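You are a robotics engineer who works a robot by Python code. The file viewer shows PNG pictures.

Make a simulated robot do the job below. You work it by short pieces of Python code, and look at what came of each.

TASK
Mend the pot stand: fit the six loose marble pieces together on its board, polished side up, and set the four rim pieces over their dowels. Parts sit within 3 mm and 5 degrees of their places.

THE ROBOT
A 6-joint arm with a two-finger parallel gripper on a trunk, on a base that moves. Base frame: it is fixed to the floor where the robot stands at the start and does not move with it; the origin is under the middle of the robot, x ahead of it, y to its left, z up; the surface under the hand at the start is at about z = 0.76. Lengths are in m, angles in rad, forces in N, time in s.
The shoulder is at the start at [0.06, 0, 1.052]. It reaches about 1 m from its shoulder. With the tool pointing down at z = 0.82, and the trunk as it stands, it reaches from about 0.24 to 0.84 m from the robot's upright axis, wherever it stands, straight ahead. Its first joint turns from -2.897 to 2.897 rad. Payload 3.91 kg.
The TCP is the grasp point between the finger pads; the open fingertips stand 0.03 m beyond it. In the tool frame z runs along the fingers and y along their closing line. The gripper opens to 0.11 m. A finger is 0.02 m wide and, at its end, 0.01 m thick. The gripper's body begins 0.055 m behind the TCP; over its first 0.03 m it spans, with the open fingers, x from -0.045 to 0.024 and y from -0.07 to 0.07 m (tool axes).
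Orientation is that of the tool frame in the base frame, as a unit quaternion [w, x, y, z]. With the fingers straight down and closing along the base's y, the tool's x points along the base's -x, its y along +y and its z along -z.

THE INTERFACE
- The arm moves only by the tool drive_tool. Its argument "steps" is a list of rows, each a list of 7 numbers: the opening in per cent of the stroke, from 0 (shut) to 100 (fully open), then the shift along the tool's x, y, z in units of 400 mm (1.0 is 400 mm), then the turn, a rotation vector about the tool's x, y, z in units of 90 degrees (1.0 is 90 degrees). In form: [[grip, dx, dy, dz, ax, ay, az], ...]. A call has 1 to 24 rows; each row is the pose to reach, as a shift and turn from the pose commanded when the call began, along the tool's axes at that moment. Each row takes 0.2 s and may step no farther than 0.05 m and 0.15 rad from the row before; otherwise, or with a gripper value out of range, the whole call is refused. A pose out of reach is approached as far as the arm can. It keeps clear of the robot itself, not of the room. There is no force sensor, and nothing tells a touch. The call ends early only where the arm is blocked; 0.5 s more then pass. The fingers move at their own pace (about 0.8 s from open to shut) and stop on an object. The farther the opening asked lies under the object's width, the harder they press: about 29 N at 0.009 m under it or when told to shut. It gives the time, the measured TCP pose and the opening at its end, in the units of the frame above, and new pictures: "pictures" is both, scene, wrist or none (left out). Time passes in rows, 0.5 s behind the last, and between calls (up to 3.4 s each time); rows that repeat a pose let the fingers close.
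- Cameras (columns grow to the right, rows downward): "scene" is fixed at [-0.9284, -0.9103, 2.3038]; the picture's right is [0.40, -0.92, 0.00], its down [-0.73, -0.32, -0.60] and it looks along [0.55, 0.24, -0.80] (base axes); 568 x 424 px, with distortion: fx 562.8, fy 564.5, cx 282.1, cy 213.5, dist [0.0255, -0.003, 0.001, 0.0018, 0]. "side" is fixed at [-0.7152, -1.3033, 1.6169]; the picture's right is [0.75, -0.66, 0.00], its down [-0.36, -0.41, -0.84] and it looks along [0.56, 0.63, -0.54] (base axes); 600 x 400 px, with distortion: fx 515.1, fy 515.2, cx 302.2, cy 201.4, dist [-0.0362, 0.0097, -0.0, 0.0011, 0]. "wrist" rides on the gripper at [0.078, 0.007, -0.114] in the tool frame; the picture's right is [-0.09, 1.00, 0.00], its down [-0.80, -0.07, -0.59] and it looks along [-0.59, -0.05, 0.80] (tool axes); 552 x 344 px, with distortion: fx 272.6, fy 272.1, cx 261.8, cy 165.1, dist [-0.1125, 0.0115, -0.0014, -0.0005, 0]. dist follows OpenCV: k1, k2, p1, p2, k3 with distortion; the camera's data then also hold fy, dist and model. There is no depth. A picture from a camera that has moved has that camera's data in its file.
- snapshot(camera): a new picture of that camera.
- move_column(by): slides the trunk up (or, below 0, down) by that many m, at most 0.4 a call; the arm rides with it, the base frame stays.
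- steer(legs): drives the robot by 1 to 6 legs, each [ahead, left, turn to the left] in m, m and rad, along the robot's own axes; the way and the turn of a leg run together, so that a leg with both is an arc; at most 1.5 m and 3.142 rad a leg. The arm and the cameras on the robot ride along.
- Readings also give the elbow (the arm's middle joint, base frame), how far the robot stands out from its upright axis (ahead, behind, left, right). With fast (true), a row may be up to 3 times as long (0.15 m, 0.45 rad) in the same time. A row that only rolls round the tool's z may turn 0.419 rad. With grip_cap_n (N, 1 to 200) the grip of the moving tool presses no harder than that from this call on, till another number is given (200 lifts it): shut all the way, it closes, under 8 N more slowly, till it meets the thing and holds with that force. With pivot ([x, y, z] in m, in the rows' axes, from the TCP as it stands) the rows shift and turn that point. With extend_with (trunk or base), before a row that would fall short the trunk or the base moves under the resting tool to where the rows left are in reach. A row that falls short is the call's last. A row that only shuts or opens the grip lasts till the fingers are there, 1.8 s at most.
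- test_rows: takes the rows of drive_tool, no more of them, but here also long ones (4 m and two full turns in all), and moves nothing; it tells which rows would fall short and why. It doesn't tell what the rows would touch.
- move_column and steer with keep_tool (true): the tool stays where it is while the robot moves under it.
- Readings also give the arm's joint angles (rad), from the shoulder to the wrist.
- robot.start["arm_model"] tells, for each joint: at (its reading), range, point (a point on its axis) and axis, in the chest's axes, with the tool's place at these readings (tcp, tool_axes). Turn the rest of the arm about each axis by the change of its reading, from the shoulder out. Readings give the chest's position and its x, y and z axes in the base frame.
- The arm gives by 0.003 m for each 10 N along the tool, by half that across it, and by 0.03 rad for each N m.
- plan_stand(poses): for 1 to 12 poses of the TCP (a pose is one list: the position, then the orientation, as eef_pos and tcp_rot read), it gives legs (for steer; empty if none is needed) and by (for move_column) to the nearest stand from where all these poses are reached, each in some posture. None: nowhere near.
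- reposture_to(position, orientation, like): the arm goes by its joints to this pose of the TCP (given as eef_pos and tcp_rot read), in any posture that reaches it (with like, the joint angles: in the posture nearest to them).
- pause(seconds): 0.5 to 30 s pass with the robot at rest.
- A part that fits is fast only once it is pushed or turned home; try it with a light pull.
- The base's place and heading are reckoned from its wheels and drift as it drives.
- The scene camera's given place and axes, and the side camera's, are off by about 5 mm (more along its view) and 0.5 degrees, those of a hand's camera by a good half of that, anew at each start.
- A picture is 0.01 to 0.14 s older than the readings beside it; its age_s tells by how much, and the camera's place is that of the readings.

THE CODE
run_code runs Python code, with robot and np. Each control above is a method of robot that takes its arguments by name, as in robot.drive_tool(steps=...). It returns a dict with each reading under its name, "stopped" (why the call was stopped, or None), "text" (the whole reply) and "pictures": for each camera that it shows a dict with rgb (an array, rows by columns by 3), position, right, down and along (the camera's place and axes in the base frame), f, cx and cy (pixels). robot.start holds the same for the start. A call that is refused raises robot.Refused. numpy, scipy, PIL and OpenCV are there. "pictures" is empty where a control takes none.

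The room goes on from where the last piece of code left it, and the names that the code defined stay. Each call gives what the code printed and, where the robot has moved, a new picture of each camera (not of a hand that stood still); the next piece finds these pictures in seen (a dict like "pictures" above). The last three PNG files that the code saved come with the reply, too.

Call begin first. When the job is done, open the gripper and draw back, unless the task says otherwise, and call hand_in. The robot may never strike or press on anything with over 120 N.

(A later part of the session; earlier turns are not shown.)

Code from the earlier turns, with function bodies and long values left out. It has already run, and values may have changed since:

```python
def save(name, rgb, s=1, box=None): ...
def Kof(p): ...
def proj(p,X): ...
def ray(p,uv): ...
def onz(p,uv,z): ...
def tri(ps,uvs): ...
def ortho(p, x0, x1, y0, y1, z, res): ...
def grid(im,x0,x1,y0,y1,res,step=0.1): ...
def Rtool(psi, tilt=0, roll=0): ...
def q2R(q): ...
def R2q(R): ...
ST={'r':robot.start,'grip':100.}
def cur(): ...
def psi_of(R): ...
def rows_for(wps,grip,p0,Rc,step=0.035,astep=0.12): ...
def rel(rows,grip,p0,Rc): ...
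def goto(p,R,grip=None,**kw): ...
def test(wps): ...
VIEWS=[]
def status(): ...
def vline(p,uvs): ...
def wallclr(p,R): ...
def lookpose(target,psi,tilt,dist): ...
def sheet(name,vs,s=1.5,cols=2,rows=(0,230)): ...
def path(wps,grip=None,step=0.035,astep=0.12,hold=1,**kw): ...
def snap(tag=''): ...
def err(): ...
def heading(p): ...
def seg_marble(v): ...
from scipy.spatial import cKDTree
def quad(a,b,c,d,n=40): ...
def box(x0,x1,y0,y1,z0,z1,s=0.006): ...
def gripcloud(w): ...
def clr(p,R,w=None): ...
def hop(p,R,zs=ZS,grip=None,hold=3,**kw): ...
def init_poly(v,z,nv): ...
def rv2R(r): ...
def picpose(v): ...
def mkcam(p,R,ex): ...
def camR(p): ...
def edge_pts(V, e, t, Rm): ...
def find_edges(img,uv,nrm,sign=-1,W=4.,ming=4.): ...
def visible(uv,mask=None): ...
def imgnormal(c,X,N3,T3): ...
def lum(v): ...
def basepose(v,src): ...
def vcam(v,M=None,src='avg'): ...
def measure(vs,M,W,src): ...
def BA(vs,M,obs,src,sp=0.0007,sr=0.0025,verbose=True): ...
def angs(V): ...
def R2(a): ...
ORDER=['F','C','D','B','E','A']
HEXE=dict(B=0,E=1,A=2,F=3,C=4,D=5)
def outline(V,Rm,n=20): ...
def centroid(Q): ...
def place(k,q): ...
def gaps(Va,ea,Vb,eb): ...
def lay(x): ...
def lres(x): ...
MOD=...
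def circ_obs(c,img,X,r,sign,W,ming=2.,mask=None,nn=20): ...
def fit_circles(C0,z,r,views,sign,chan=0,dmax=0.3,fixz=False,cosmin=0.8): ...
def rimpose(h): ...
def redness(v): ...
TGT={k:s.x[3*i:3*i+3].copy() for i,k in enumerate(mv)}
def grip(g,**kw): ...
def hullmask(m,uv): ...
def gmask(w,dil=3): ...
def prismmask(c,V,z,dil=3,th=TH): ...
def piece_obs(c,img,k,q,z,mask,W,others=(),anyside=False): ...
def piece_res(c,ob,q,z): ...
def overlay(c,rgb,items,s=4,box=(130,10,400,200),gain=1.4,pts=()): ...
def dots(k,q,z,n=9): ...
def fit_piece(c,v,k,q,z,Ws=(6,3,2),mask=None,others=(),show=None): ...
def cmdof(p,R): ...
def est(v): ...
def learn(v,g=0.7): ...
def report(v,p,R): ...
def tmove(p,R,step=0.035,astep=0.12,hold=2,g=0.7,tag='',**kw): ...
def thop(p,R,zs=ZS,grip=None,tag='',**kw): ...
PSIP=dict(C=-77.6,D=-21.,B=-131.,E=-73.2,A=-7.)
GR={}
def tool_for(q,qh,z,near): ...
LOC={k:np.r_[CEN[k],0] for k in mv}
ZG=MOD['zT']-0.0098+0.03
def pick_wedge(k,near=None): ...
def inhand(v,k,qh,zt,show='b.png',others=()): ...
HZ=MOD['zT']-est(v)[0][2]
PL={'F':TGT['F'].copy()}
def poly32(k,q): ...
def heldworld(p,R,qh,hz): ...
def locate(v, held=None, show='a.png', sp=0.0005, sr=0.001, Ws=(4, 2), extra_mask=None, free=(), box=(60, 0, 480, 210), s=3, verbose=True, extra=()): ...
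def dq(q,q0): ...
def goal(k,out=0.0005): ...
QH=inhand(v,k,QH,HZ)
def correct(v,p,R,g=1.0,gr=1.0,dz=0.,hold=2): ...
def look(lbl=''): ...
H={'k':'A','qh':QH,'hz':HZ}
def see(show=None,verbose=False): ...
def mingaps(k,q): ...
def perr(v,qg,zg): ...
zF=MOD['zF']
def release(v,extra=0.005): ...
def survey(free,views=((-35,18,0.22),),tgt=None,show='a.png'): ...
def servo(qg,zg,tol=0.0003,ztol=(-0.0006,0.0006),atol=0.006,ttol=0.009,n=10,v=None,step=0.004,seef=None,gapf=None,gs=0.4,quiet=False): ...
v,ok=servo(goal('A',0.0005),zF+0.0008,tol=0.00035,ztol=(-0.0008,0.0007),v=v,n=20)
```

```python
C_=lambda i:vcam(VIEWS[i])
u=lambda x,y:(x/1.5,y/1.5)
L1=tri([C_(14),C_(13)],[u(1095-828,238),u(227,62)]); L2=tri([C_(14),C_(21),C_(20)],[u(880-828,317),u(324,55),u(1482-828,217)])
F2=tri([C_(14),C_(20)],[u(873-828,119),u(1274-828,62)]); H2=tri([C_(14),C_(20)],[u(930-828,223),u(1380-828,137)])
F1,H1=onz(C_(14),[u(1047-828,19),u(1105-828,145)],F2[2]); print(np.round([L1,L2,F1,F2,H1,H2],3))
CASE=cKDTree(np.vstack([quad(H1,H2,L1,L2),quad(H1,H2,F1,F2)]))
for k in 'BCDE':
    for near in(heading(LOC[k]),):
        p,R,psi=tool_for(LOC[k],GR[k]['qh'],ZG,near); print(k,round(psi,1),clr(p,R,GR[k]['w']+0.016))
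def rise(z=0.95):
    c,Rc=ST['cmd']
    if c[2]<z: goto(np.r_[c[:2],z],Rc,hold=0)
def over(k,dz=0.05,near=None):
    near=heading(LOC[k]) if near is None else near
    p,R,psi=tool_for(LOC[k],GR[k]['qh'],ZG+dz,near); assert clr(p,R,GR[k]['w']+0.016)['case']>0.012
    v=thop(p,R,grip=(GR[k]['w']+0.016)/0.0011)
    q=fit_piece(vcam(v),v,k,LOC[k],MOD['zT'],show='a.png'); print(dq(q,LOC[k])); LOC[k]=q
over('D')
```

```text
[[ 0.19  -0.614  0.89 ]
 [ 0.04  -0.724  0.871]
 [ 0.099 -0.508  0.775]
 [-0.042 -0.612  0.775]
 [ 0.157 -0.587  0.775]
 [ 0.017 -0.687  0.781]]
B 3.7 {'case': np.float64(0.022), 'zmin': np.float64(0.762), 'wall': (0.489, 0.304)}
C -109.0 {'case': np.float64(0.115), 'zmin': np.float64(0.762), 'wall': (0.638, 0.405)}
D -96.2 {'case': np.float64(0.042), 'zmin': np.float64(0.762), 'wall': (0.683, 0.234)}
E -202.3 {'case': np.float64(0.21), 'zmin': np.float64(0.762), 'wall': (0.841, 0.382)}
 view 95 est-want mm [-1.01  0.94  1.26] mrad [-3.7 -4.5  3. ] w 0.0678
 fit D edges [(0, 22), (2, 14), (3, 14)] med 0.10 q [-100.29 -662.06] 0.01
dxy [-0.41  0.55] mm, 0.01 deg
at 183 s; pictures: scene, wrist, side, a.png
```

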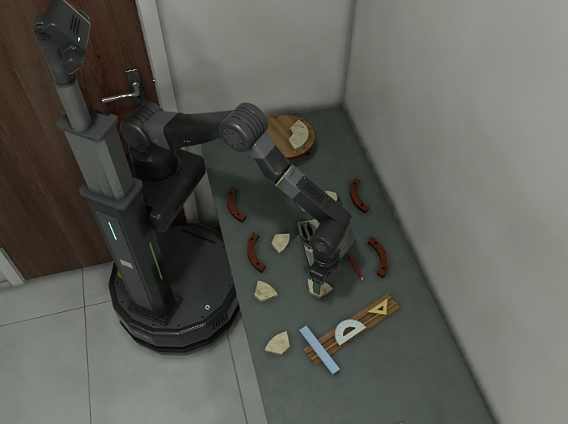

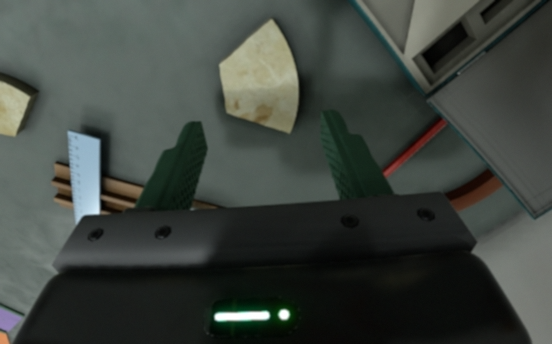

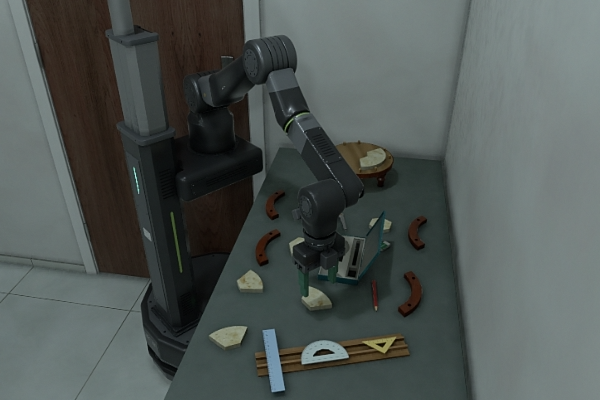

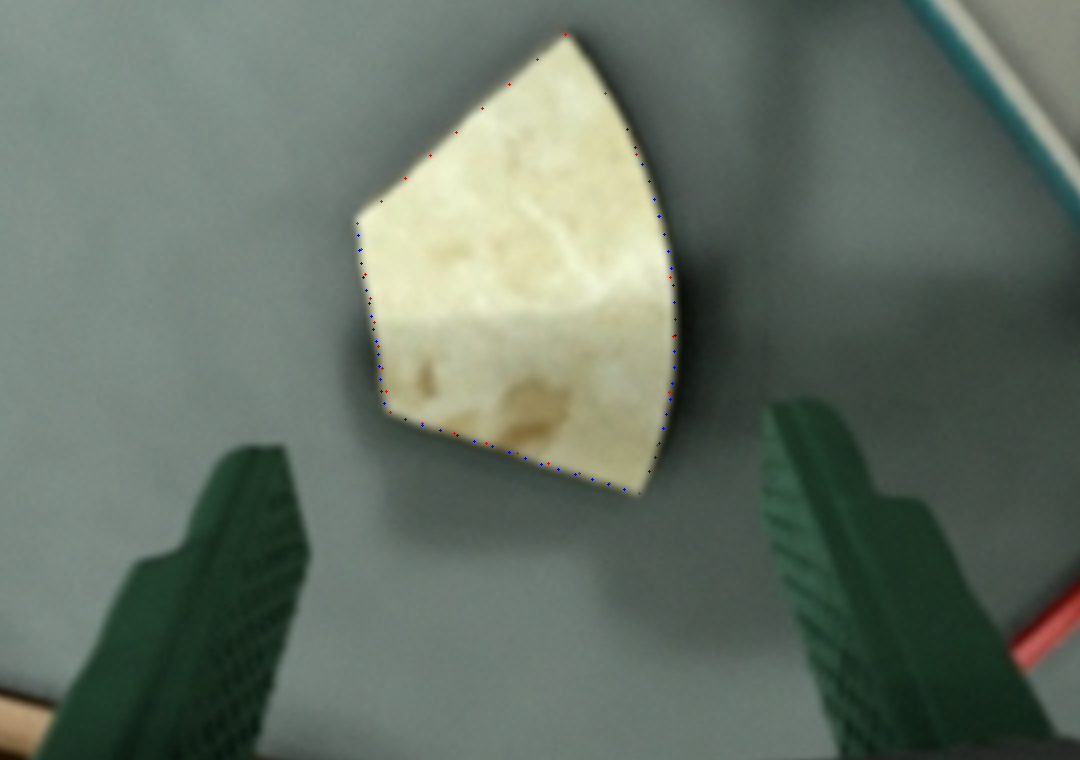

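```python
ZS=0.96
def thop(p,R,zs=0.96,grip=None,tag='',**kw):
    hop(*cmdof(p,R),zs=zs,grip=grip,**kw); v=snap(tag); report(v,np.asarray(p),R); learn(v,0.3); return v
def pick_wedge(k,near=None,zg=None,cap=20):
    near=heading(LOC[k]) if near is None else near; zg=zg or ZG
    for dz in(0.018,0.0):
        p,R,psi=tool_for(LOC[k],GR[k]['qh'],zg+dz,near)
        v=tmove(p,R,step=0.012 if dz else 0.007,g=0.3); q=fit_piece(vcam(v),v,k,LOC[k],MOD['zT'],show='a.png')
        assert np.linalg.norm(q[:2]-LOC[k][:2])<0.002; LOC[k]=q
    for it in range(5):
        p,R,psi=tool_for(LOC[k],GR[k]['qh'],zg,near); pe,Re=est(v); e=p-pe
        if np.linalg.norm(e[:2])<0.0007 and abs(e[2])<0.0007: break
        goto(ST['cmd'][0]+0.6*e,ST['cmd'][1],hold=1); v=snap(); report(v,p,R); LOC[k]=fit_piece(vcam(v),v,k,LOC[k],MOD['zT'])
    w=grip(0,grip_cap_n=cap); print('width',w,'expected',GR[k]['w']); assert abs(w-GR[k]['w'])<0.003
    v=snap('held'); H['k']=k; H['hz']=MOD['zT']-est(v)[0][2]
    print('hz',H['hz'],'planned',np.round(GR[k]['qh'][:2]*1000,2),np.degrees(GR[k]['qh'][2]))
    H['qh']=inhand(v,k,GR[k]['qh'],H['hz'],show=None)
    c,Rc=ST['cmd']; goto(c+[0,0,0.02],Rc,step=0.008,hold=1); v=snap('held'); H['qh']=inhand(v,k,H['qh'],H['hz'],show=None)
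def carry(k,qg,dz=0.022,via=None):
    p,R,psi=tool_for(qg,H['qh'],MOD['zF']-H['hz']+dz,PSIP[k]); print(np.round(p,4),round(psi,1),clr(p,R,0.06))
    rise(0.96); c,Rc=ST['cmd']; a0=psi_of(Rc); h0=heading(c); a0=(a0-h0+180)%360-180+h0
    wps=[cmdof(np.r_[c[:2]+(p[:2]-c[:2])*f,0.96],Rtool(a0+(psi-a0)*f)) for f in(1/3,2/3,1)]
    path(wps,hold=0); v=thop(p,R)
    H['qh']=inhand(v,k,H['qh'],H['hz']); return see('a.png',True)
pick_wedge('D'); v=carry('D',goal('D',0.001))
```

```text
view 96 est-want mm [ 0.91 -1.19 -0.45] mrad [-3.1  1.1  3.1] w 0.0678
 fit D edges [(0, 20), (2, 14), (3, 14)] med 0.12 q [ -99.23 -663.  ] -0.04
 view 97 est-want mm [ 0.79 -0.58  0.59] mrad [-3.6  0.8  3.8] w 0.0678
 fit D edges [(0, 19), (2, 14), (3, 14)] med 0.16 q [ -99.56 -662.87] -0.06
 view 98 est-want mm [-0.55  0.39  0.55] mrad [-3.7  0.7  3.7] w 0.0678
 fit D edges [(0, 20), (1, 5), (2, 14), (3, 14)] med 0.21 q [-100.01 -662.54] 0.04
width 0.0522 expected 0.05224284933908646
hz -0.021390512576721754 planned [-12.39   1.59] 96.15332357644101
 fit D edges [(0, 11), (1, 2), (2, 5), (3, 13)] med 0.18 q [-12.42   2.27] 96.28
 fit D edges [(0, 11), (2, 5), (3, 12)] med 0.11 q [-12.46   2.25] 96.07
[ 0.4224 -0.2815  0.8936] -20.9 {'case': np.float64(0.331), 'zmin': np.float64(0.864), 'wall': (0.038, 0.221)}
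 view 101 est-want mm [ 0.65 -0.27 -1.13] mrad [ 1.9 -1.8 -4.9] w 0.0522
 fit D edges [(0, 11), (2, 5), (3, 12)] med 0.13 q [-12.49   2.23] 96.23
 locate 102 n 64 45 med 0.09 dp [-0.86 -0.29 -0.29  0.18  0.19 -0.28]
at 197 s; pictures: scene, wrist, side, b.png, a.png
```

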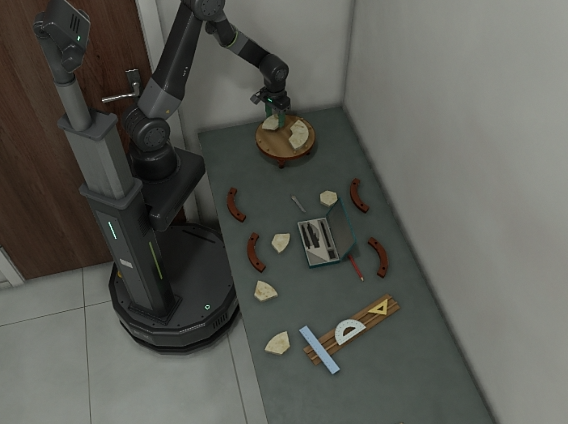

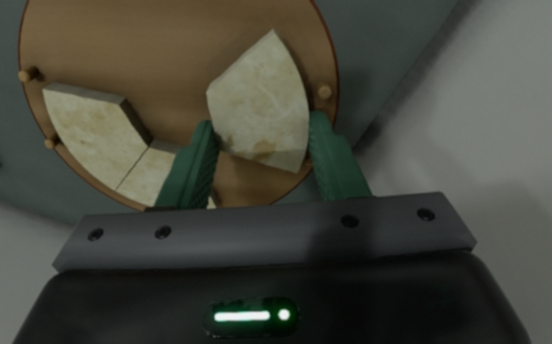

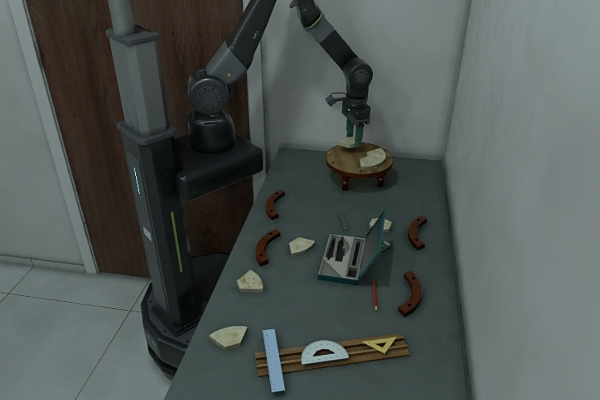

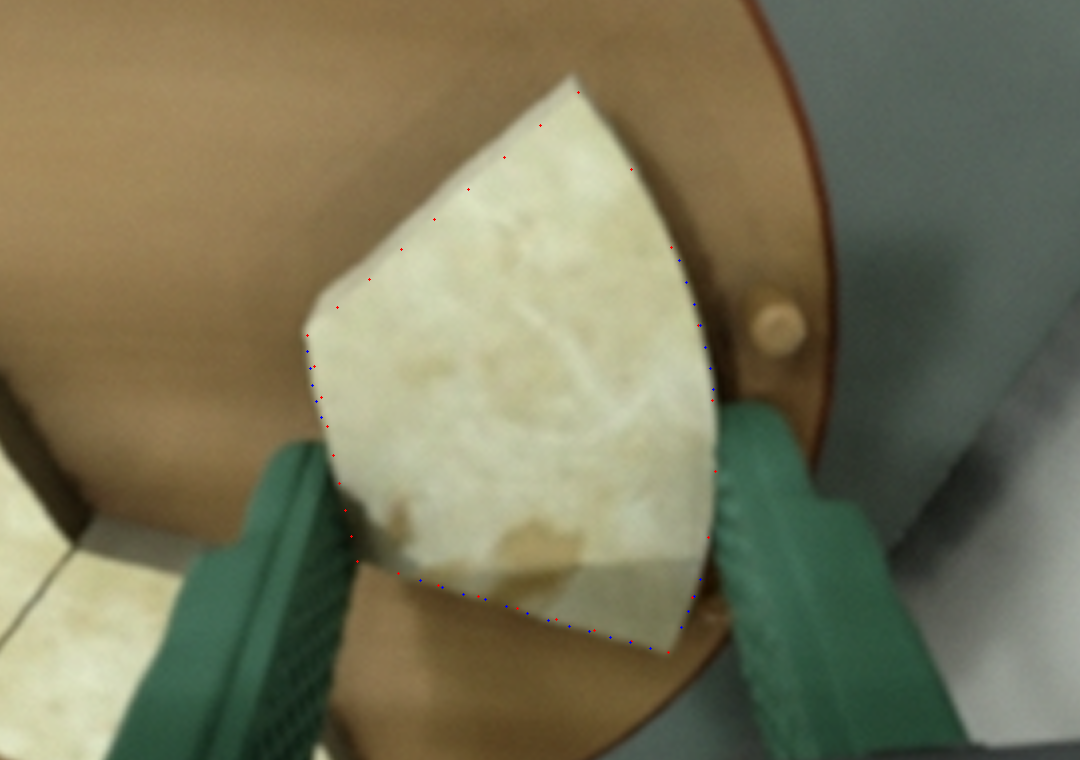

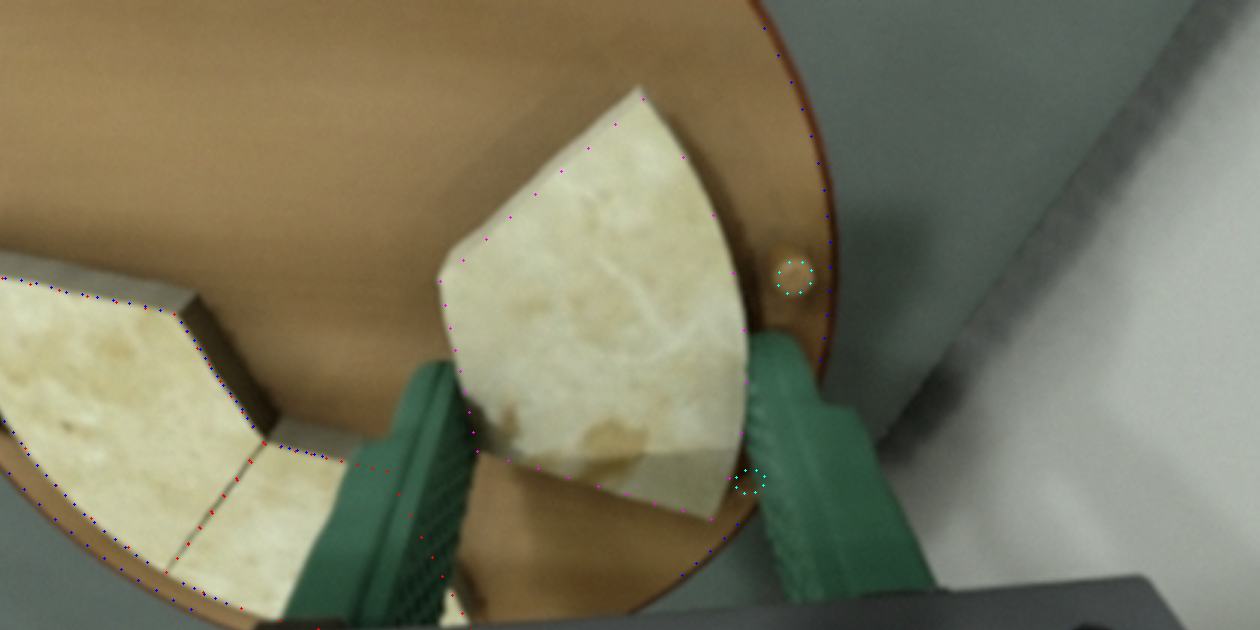

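```python
def goal(k,out=0.0005,side=0.):
    q=TGT[k].copy(); n=GR[k]['n']; q[:2]+=n*out+side*np.array([-n[1],n[0]]); return q
def lay_wedge(k,v,pre,fin,n=25):
    v,ok=servo(pre,zF+0.0148,tol=0.0006,ztol=(-0.001,0.001),v=v,quiet=True,atol=0.005); assert ok
    v,ok=servo(pre,zF+0.002,tol=0.001,ztol=(-0.001,0.001),v=v,n=4)
    q=inhand(v,k,H['qh'],H['hz'],show=None); print('slip',dq(q,H['qh']))
    v,ok=servo(fin,zF+0.0008,tol=0.00033,ztol=(-0.0008,0.0007),v=v,n=n,quiet=True,atol=0.005); print(ok)
    v=see('b.png',True)
    return v,ok
v,ok=lay_wedge('D',v,goal('D',0.0005,-0.001),goal('D',0.0007))
if ok:
    release(v); survey(['D','A'],((-20,12,0.24),(50,8,0.24)),tgt=(0.40,-0.315))
```

```text
it 1 err mm [ 0.21 -0.   -0.04] mrad [ 2.2 -1.1 -2.5] {}
  it 0 err mm [ 0.21 -0.   12.76] mrad [ 2.2 -1.1 -2.5] {}
  it 1 err mm [-0.07  0.4   0.02] mrad [ 2.7 -1.4 -2. ] {}
 fit D edges [(0, 11), (2, 5), (3, 14)] med 0.08 q [-12.31   2.3 ] 96.37
slip dxy [0.18 0.07] mm, 0.14 deg
  it 4 err mm [-0.28 -0.09 -0.27] mrad [ 2.3 -1.4 -1.4] {}
True
 locate 109 n 58 25 med 0.12 dp [-0.76 -0.75 -0.87  0.38  0.06 -0.23]
opened to 0.0565
 locate 110 n 96 46 med 0.06 dp [ 0.32 -0.26 -0.04 -0.15 -0.14  0.03]
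    D dxy [-0.18  0.51] mm, 0.15 deg
    A dxy [ 0.27 -0.01] mm, 0.51 deg
 locate 111 n 112 54 med 0.12 dp [-0.37 -0.67 -0.12  0.06  0.41 -0.33]
    D dxy [0.03 0.54] mm, 0.18 deg
    A dxy [-0.23 -0.01] mm, 0.67 deg
D dxy [-0.07  0.52] mm, 0.16 deg {}
A dxy [ 0.02 -0.01] mm, 0.59 deg {'F': [0.3, 0.9]}
at 208 s; pictures: scene, wrist, side, b.png, a.png
```

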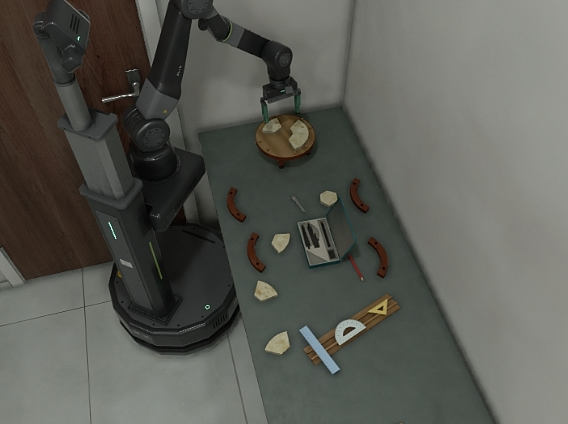

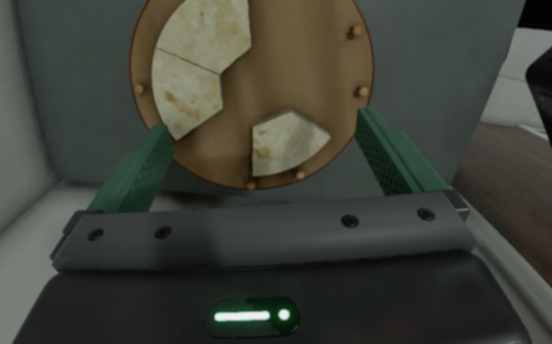

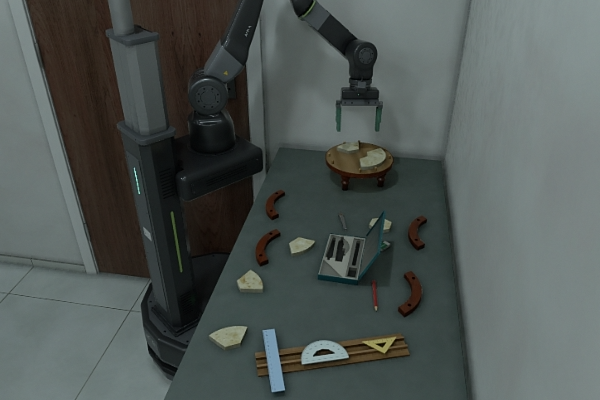

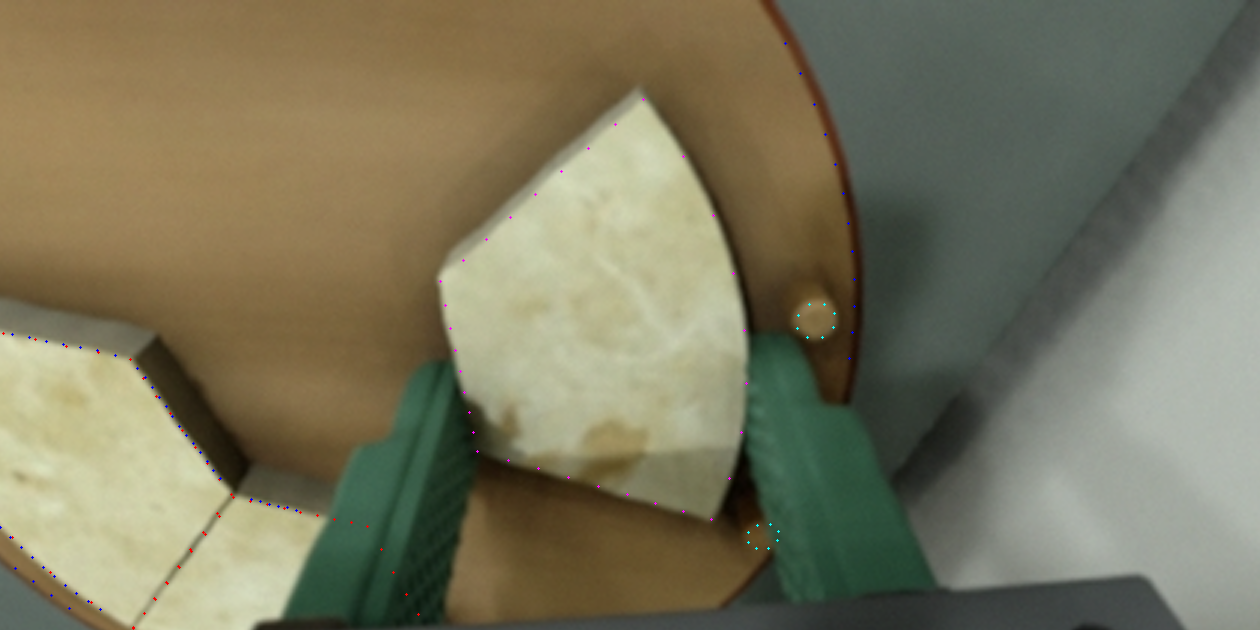

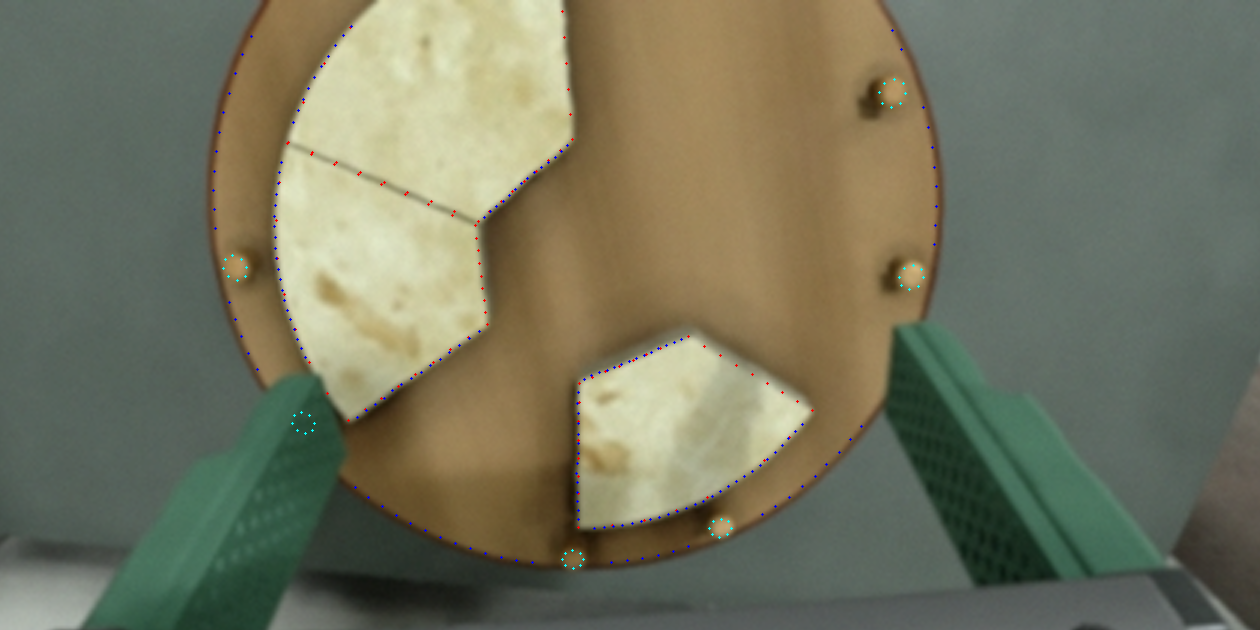

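```python
def travel(p,psi,z=0.96,grip=None):
    # level move at height z with the wrist turning the way joint 7 allows
    rise(z); c,Rc=ST['cmd']; h0=heading(c); a0=(psi_of(Rc)-h0+180)%360-180+h0; h1=heading(p); psi=(psi-h1+180)%360-180+h1
    wps=[cmdof(np.r_[c[:2]+(np.asarray(p[:2])-c[:2])*f,z],Rtool(a0+(psi-a0)*f)) for f in(0.25,0.5,0.75,1)]
    for a,b in wps: assert min(wallclr(a,b))>0.0,(a,wallclr(a,b))
    path(wps,grip=grip,hold=0)
def over(k,dz=0.05,near=None):
    near=heading(LOC[k]) if near is None else near
    p,R,psi=tool_for(LOC[k],GR[k]['qh'],ZG+dz,near); assert clr(p,R,GR[k]['w']+0.016)['case']>0.012
    travel(p,psi,grip=(GR[k]['w']+0.016)/0.0011); v=thop(p,R)
    q=fit_piece(vcam(v),v,k,LOC[k],MOD['zT'],show='a.png'); print(dq(q,LOC[k])); d=np.linalg.norm(q[:2]-LOC[k][:2]); LOC[k]=q; assert 1e-6<d<0.003
def carry(k,qg,dz=0.022):
    p,R,psi=tool_for(qg,H['qh'],MOD['zF']-H['hz']+dz,PSIP[k]); print(np.round(p,4),round(psi,1),clr(p,R,0.06))
    travel(p,psi); v=thop(p,R)
    H['qh']=inhand(v,k,H['qh'],H['hz']); return see('a.png',True)
over('C'); pick_wedge('C'); v=carry('C',goal('C',0.003))
```

```text
view 112 est-want mm [ 1.39 -0.07 -0.85] mrad [ 5.5 -1.5 -1.9] w 0.0715
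 fit C edges [(0, 21), (2, 14), (3, 14)] med 0.06 q [-180.06 -515.69] -0.16
dxy [-0.17 -0.14] mm, -0.16 deg
 view 113 est-want mm [ 1.52 -0.72  1.  ] mrad [ 5.3 -1.6  1.4] w 0.0715
 fit C edges [(0, 21), (1, 14), (2, 14), (3, 14)] med 0.12 q [-179.09 -515.62] -0.14
 view 114 est-want mm [-0.08  0.58  0.65] mrad [-4.2  1.3  0.3] w 0.0715
 fit C edges [(0, 20), (1, 14), (2, 14), (3, 14)] med 0.12 q [-179.61 -515.05] -0.12
width 0.0559 expected 0.05587930170985095
hz -0.022139992126398944 planned [-1.48  2.55] 109.04184768831965
 fit C edges [(0, 9), (1, 14), (3, 14)] med 0.16 q [-1.32  3.02] 109.49
 fit C edges [(0, 9), (1, 7), (3, 13)] med 0.12 q [-1.33  2.96] 109.34
[ 0.4518 -0.3174  0.8944] -77.9 {'case': np.float64(0.314), 'zmin': np.float64(0.864), 'wall': (0.044, 0.178)}
 view 117 est-want mm [-0.64  0.35 -1.29] mrad [0.9 4.6 1.7] w 0.0559
 fit C edges [(0, 7), (1, 9), (3, 3)] med 0.08 q [-1.35  3.01] 109.39
 locate 118 n 52 37 med 0.12 dp [-0.7   0.04  0.36  0.4  -0.4   1.01]
at 230 s; pictures: scene, wrist, side, b.png, a.png
```

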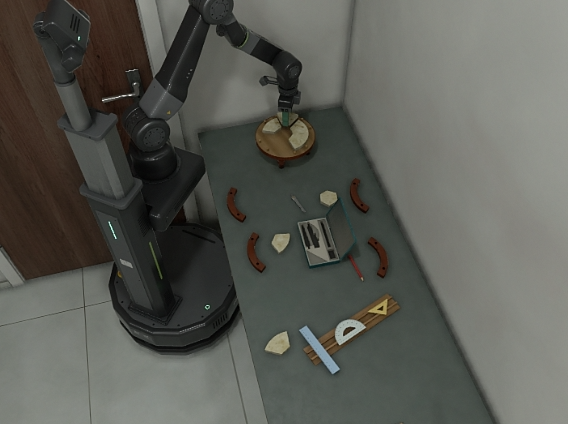

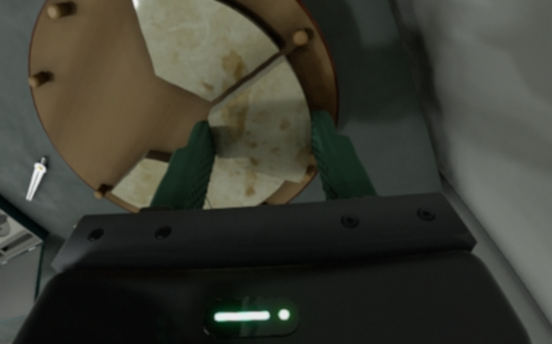

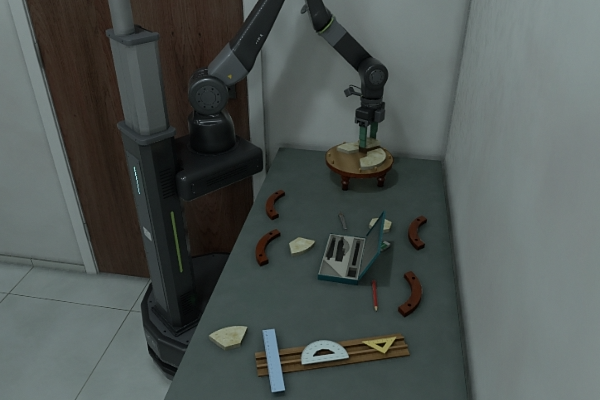

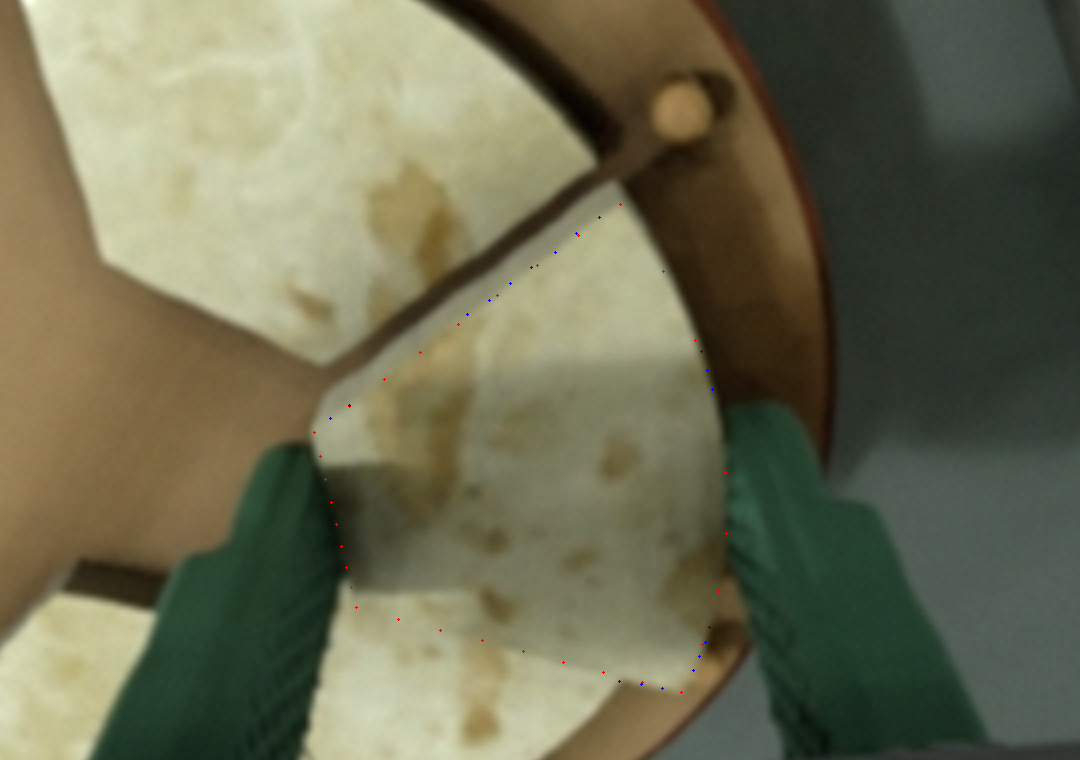

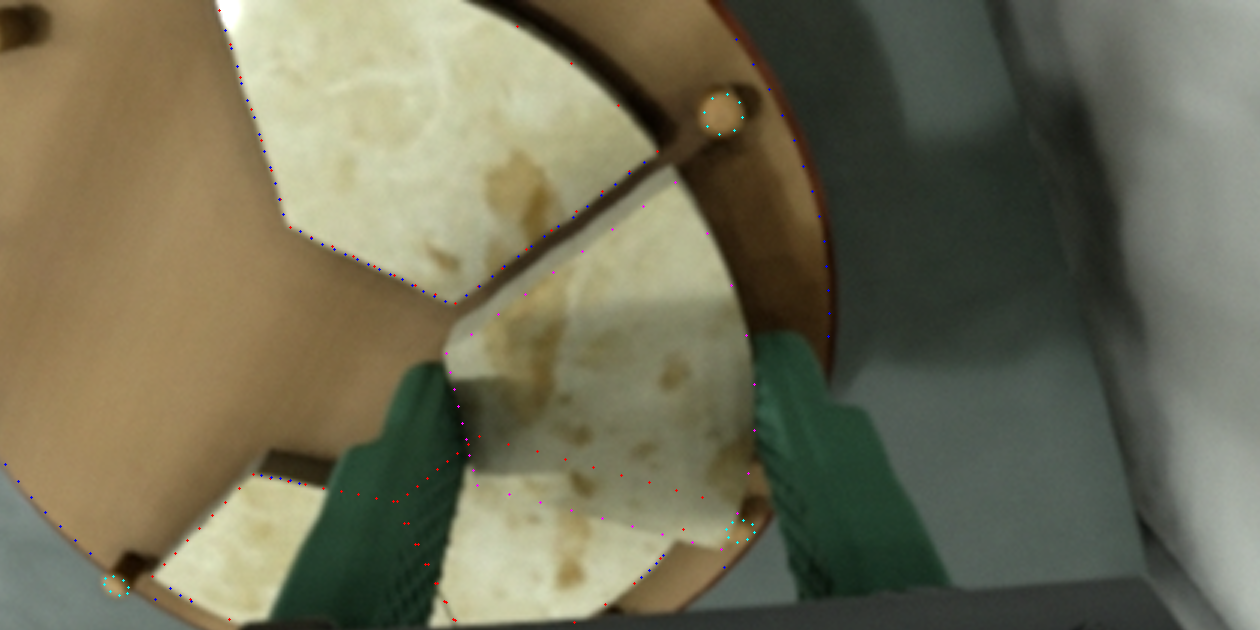

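```python
v,ok=lay_wedge('C',v,goal('C',0.003),goal('C',0.0006))
if ok:
    release(v); survey(['C','D','A'],((-75,10,0.24),(-20,12,0.24),(50,8,0.24)),tgt=(0.405,-0.325))
```

```text
it 2 err mm [-0.36  0.28  0.06] mrad [1.  4.4 4.4] {'D': [2.1, 2.4], 'F': [2.1, 2.2]}
  it 0 err mm [-0.36  0.28 12.86] mrad [1.  4.4 4.4] {'D': [2.1, 2.4], 'F': [2.1, 2.2]}
  it 1 err mm [ 1.12 -0.39 -0.54] mrad [2.7 5.3 2.5] {'D': [3.6, 3.9], 'F': [1.7, 1.7]}
  it 2 err mm [ 0.04 -0.34 -0.07] mrad [2.1 4.6 4.2] {'D': [2.8, 3.1], 'F': [1.6, 1.6]}
 fit C edges [(0, 10), (1, 14)] med 0.09 q [-1.52  3.08] 109.43
slip dxy [-0.17  0.07] mm, 0.04 deg
  it 8 err mm [-0.26  0.16  0.59] mrad [1.3 3.6 3.7] {'D': [1.0, 1.3], 'F': [1.0, 1.1]}
True
 locate 131 n 34 31 med 0.16 dp [-0.48  0.03  0.21  0.61 -0.74  1.05]
opened to 0.0623
 locate 132 n 143 37 med 0.08 dp [-0.14  0.   -0.9   0.13  0.21  0.  ]
    C dxy [0.   0.57] mm, -0.20 deg
    D dxy [0.3  0.39] mm, 0.17 deg
    A dxy [-0.26 -0.06] mm, 0.06 deg
 locate 133 n 95 46 med 0.05 dp [ 0.37  0.08  0.02  0.11 -0.18  0.02]
    C dxy [-0.1   0.48] mm, -0.08 deg
    D dxy [-0.01  0.52] mm, 0.22 deg
    A dxy [0.18 0.01] mm, 0.45 deg
 locate 134 n 138 54 med 0.07 dp [-0.41 -0.1  -0.15  0.01  0.12  0.  ]
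    C dxy [0.1  0.57] mm, -0.21 deg
    D dxy [0.66 0.37] mm, -0.29 deg
    A dxy [-0.17  0.  ] mm, 0.65 deg
C dxy [0.   0.54] mm, -0.16 deg {'D': [0.4, 0.5], 'F': [1.3, 1.1]}
D dxy [0.32 0.43] mm, 0.03 deg {'C': [0.5, 0.4]}
A dxy [-0.08 -0.02] mm, 0.39 deg {'F': [0.5, 0.9]}
at 246 s; pictures: scene, wrist, side, b.png, a.png
```

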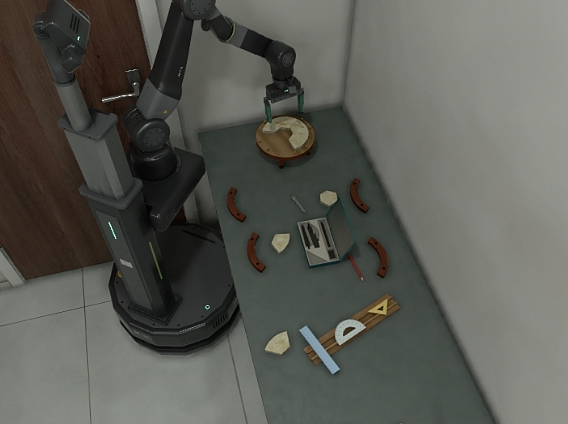

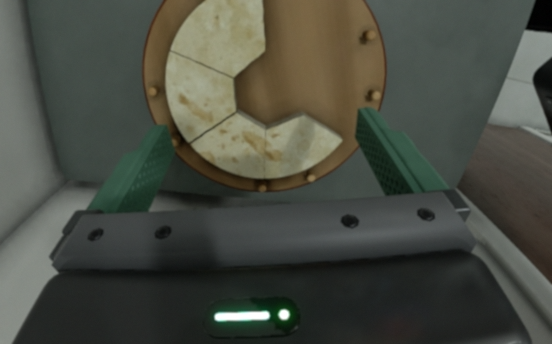

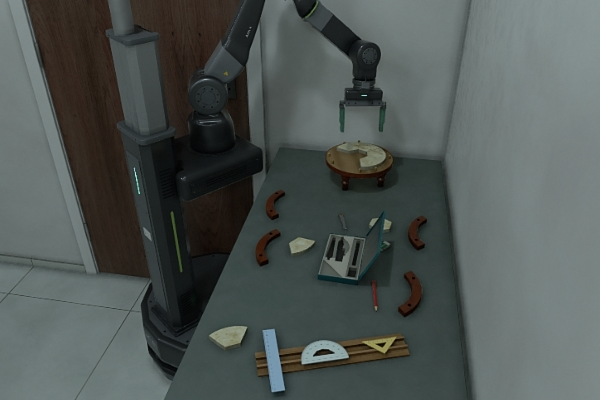

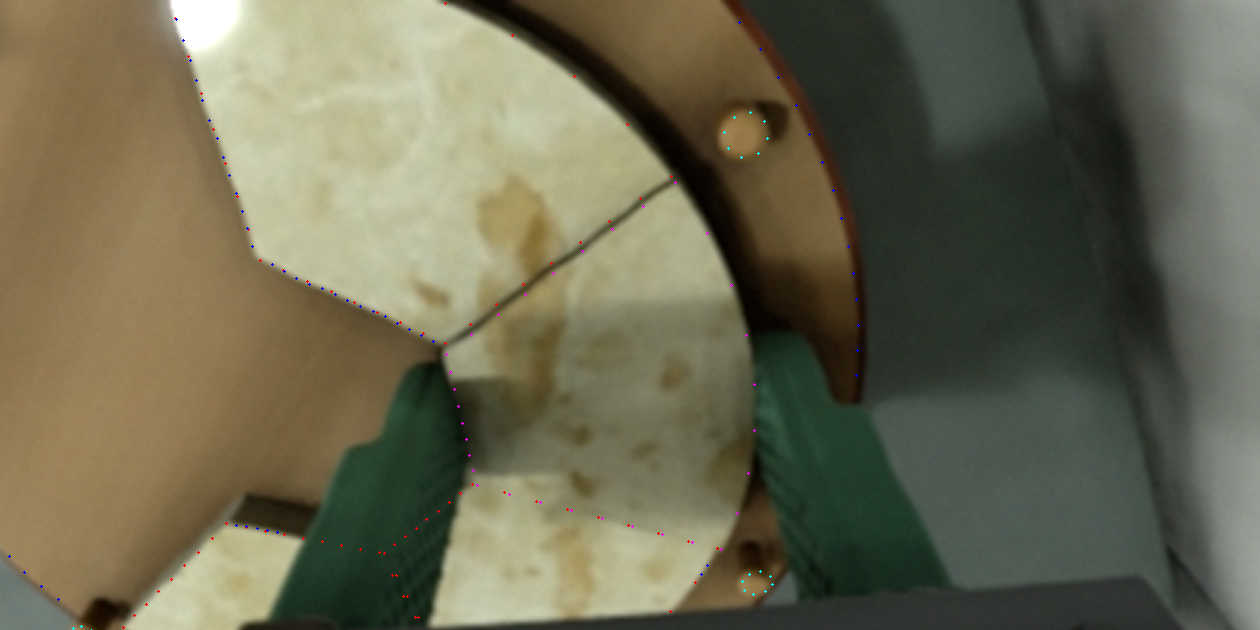

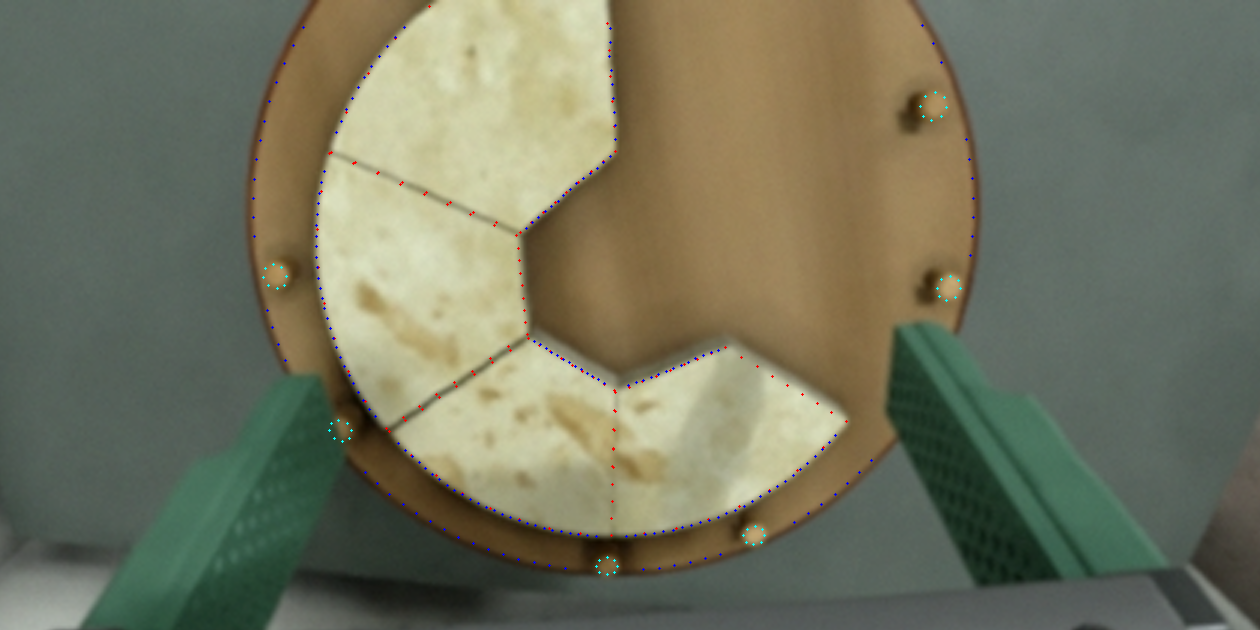

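```python
PL['D']=TGT['D']+[0.0000,0.0005,np.radians(0.17)]
PL['A']=TGT['A']+[0.0001,0.0,np.radians(0.52)]
over('B'); pick_wedge('B'); v=carry('B',goal('B',0.0015,0.001))
```

```text
view 135 est-want mm [-0.   -0.08  0.29] mrad [-3.3  1.  -1.1] w 0.0663
 fit B edges [(0, 26), (1, 14), (2, 14)] med 0.05 q [   7.34 -487.9 ] -0.17
dxy [-0.49 -0.26] mm, -0.17 deg
 view 136 est-want mm [ 0.34  0.16 -0.08] mrad [-4.4  0.   2.2] w 0.0663
 fit B edges [(0, 26), (1, 14), (2, 14), (3, 14)] med 0.11 q [   7.5 -487.4] -0.14
 view 137 est-want mm [-0.54  0.7  -0.38] mrad [-3.6  0.6  1.2] w 0.0663
 fit B edges [(0, 26), (1, 14), (2, 14), (3, 14)] med 0.18 q [   7.26 -486.67] -0.21
width 0.0503 expected 0.05078303755139122
hz -0.02054843696567421 planned [-10.12  -1.45] 356.3296223969343
 fit B edges [(0, 16), (1, 14), (2, 4), (3, 14)] med 0.16 q [-9.8  -1.09] 356.32
 fit B edges [(0, 16), (1, 14), (2, 4), (3, 14)] med 0.18 q [-9.74 -1.1 ] 356.34
[ 0.3466 -0.2986  0.8928] -131.0 {'case': np.float64(0.302), 'zmin': np.float64(0.863), 'wall': (0.086, 0.25)}
 view 140 est-want mm [-0.44 -0.67  0.57] mrad [-0.9 -2.2 -2.3] w 0.0503
 fit B edges [(0, 14), (1, 10), (2, 4), (3, 14)] med 0.28 q [-9.68 -1.11] 356.16
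 locate 141 n 108 30 med 0.12 dp [ 0.03  0.46 -0.04  0.59  0.06  0.59]
at 266 s; pictures: scene, wrist, side, b.png, a.png
```

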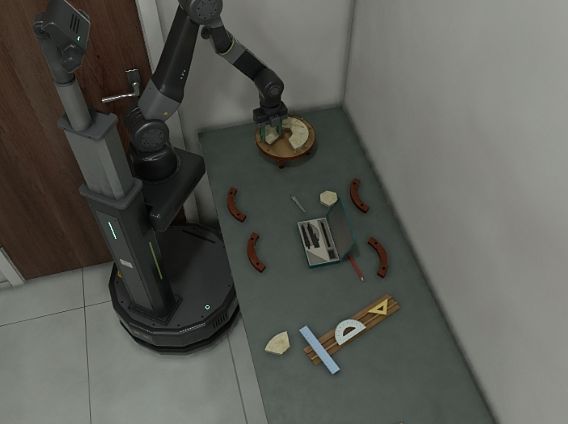

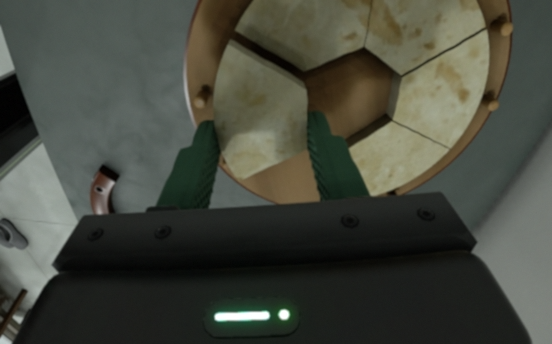

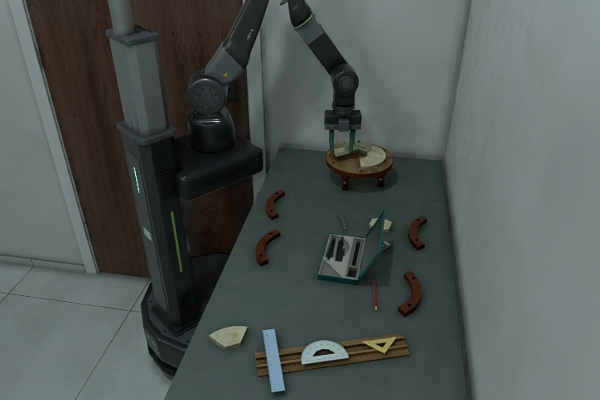

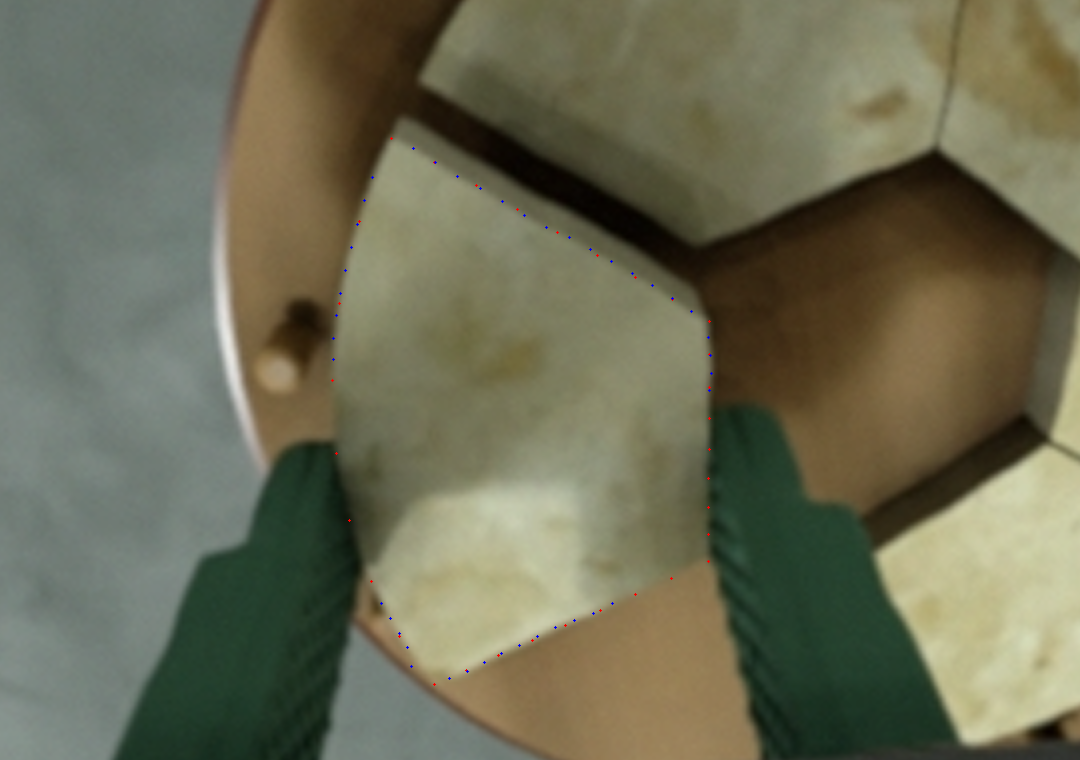

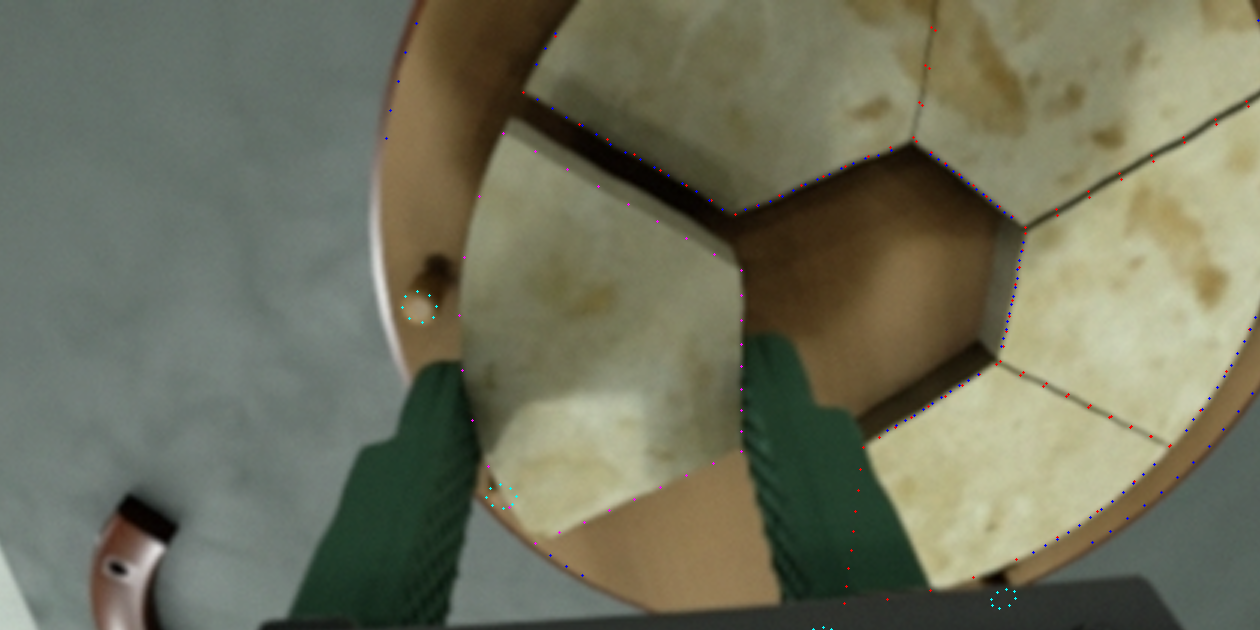

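```python
v,ok=lay_wedge('B',v,goal('B',0.0012,0.0015),goal('B',0.0007,0.0001))
if ok:
    release(v,0.004); survey(['B','C','D','A'],((-110,15,0.26),(-40,18,0.26),(50,15,0.26)),tgt=(0.39,-0.325))
```

```text
it 1 err mm [ 0.3  -0.01 -0.79] mrad [ 0.5 -2.2 -4.3] {'D': [2.6, 2.2]}
  it 0 err mm [ 3.000e-01 -1.000e-02  1.201e+01] mrad [ 0.5 -2.2 -4.3] {'D': [2.6, 2.2]}
  it 1 err mm [-0.96  0.35 -0.11] mrad [ 0.5 -2.2 -4.6] {'D': [3.7, 3.3]}
  it 2 err mm [ 0.2   0.77 -0.03] mrad [ 0.5 -2.4 -5. ] {'D': [2.5, 2.0]}
 fit B edges [(0, 16), (1, 11), (2, 4), (3, 14)] med 0.13 q [-9.85 -1.1 ] 356.24
slip dxy [-0.17  0.01] mm, 0.08 deg
  it 6 err mm [0.   0.27 0.28] mrad [ 0.4 -2.5 -4.4] {'D': [1.4, 0.9]}
True
 locate 151 n 84 23 med 0.15 dp [ 0.62  0.73  0.28  0.44 -0.19  0.18]
opened to 0.0545
 locate 152 n 156 47 med 0.05 dp [ 0.19 -0.19 -0.15 -0.11 -0.15 -0.  ]
    B dxy [-0.08  0.88] mm, -0.41 deg
    C dxy [-0.15  0.63] mm, -0.03 deg
    D dxy [-0.12  0.42] mm, 0.21 deg
    A dxy [-0.03 -0.15] mm, 0.61 deg
 locate 153 n 150 41 med 0.06 dp [ 0.   -0.05 -0.35  0.08  0.08  0.  ]
    B dxy [-0.05  0.99] mm, -0.26 deg
    C dxy [-0.09  0.45] mm, -0.11 deg
    D dxy [-0.18  0.65] mm, 0.26 deg
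    A dxy [ 0.03 -0.13] mm, 0.56 deg
 locate 154 n 138 54 med 0.05 dp [-0.01 -0.62 -0.03 -0.46  0.11 -0.01]
    B dxy [-0.22  0.71] mm, 0.03 deg
    C dxy [0.03 0.61] mm, -0.21 deg
    D dxy [-0.01  0.59] mm, 0.14 deg
    A dxy [0.35 0.01] mm, 0.72 deg
B dxy [-0.12  0.86] mm, -0.21 deg {'D': [0.8, 0.3]}
C dxy [-0.07  0.56] mm, -0.12 deg {'D': [0.7, 0.8], 'F': [1.3, 1.1]}
D dxy [-0.1   0.55] mm, 0.21 deg {'B': [0.3, 0.8], 'C': [0.8, 0.7]}
A dxy [ 0.12 -0.09] mm, 0.63 deg {'F': [0.2, 0.8]}
at 282 s; pictures: scene, wrist, side, b.png, a.png
```

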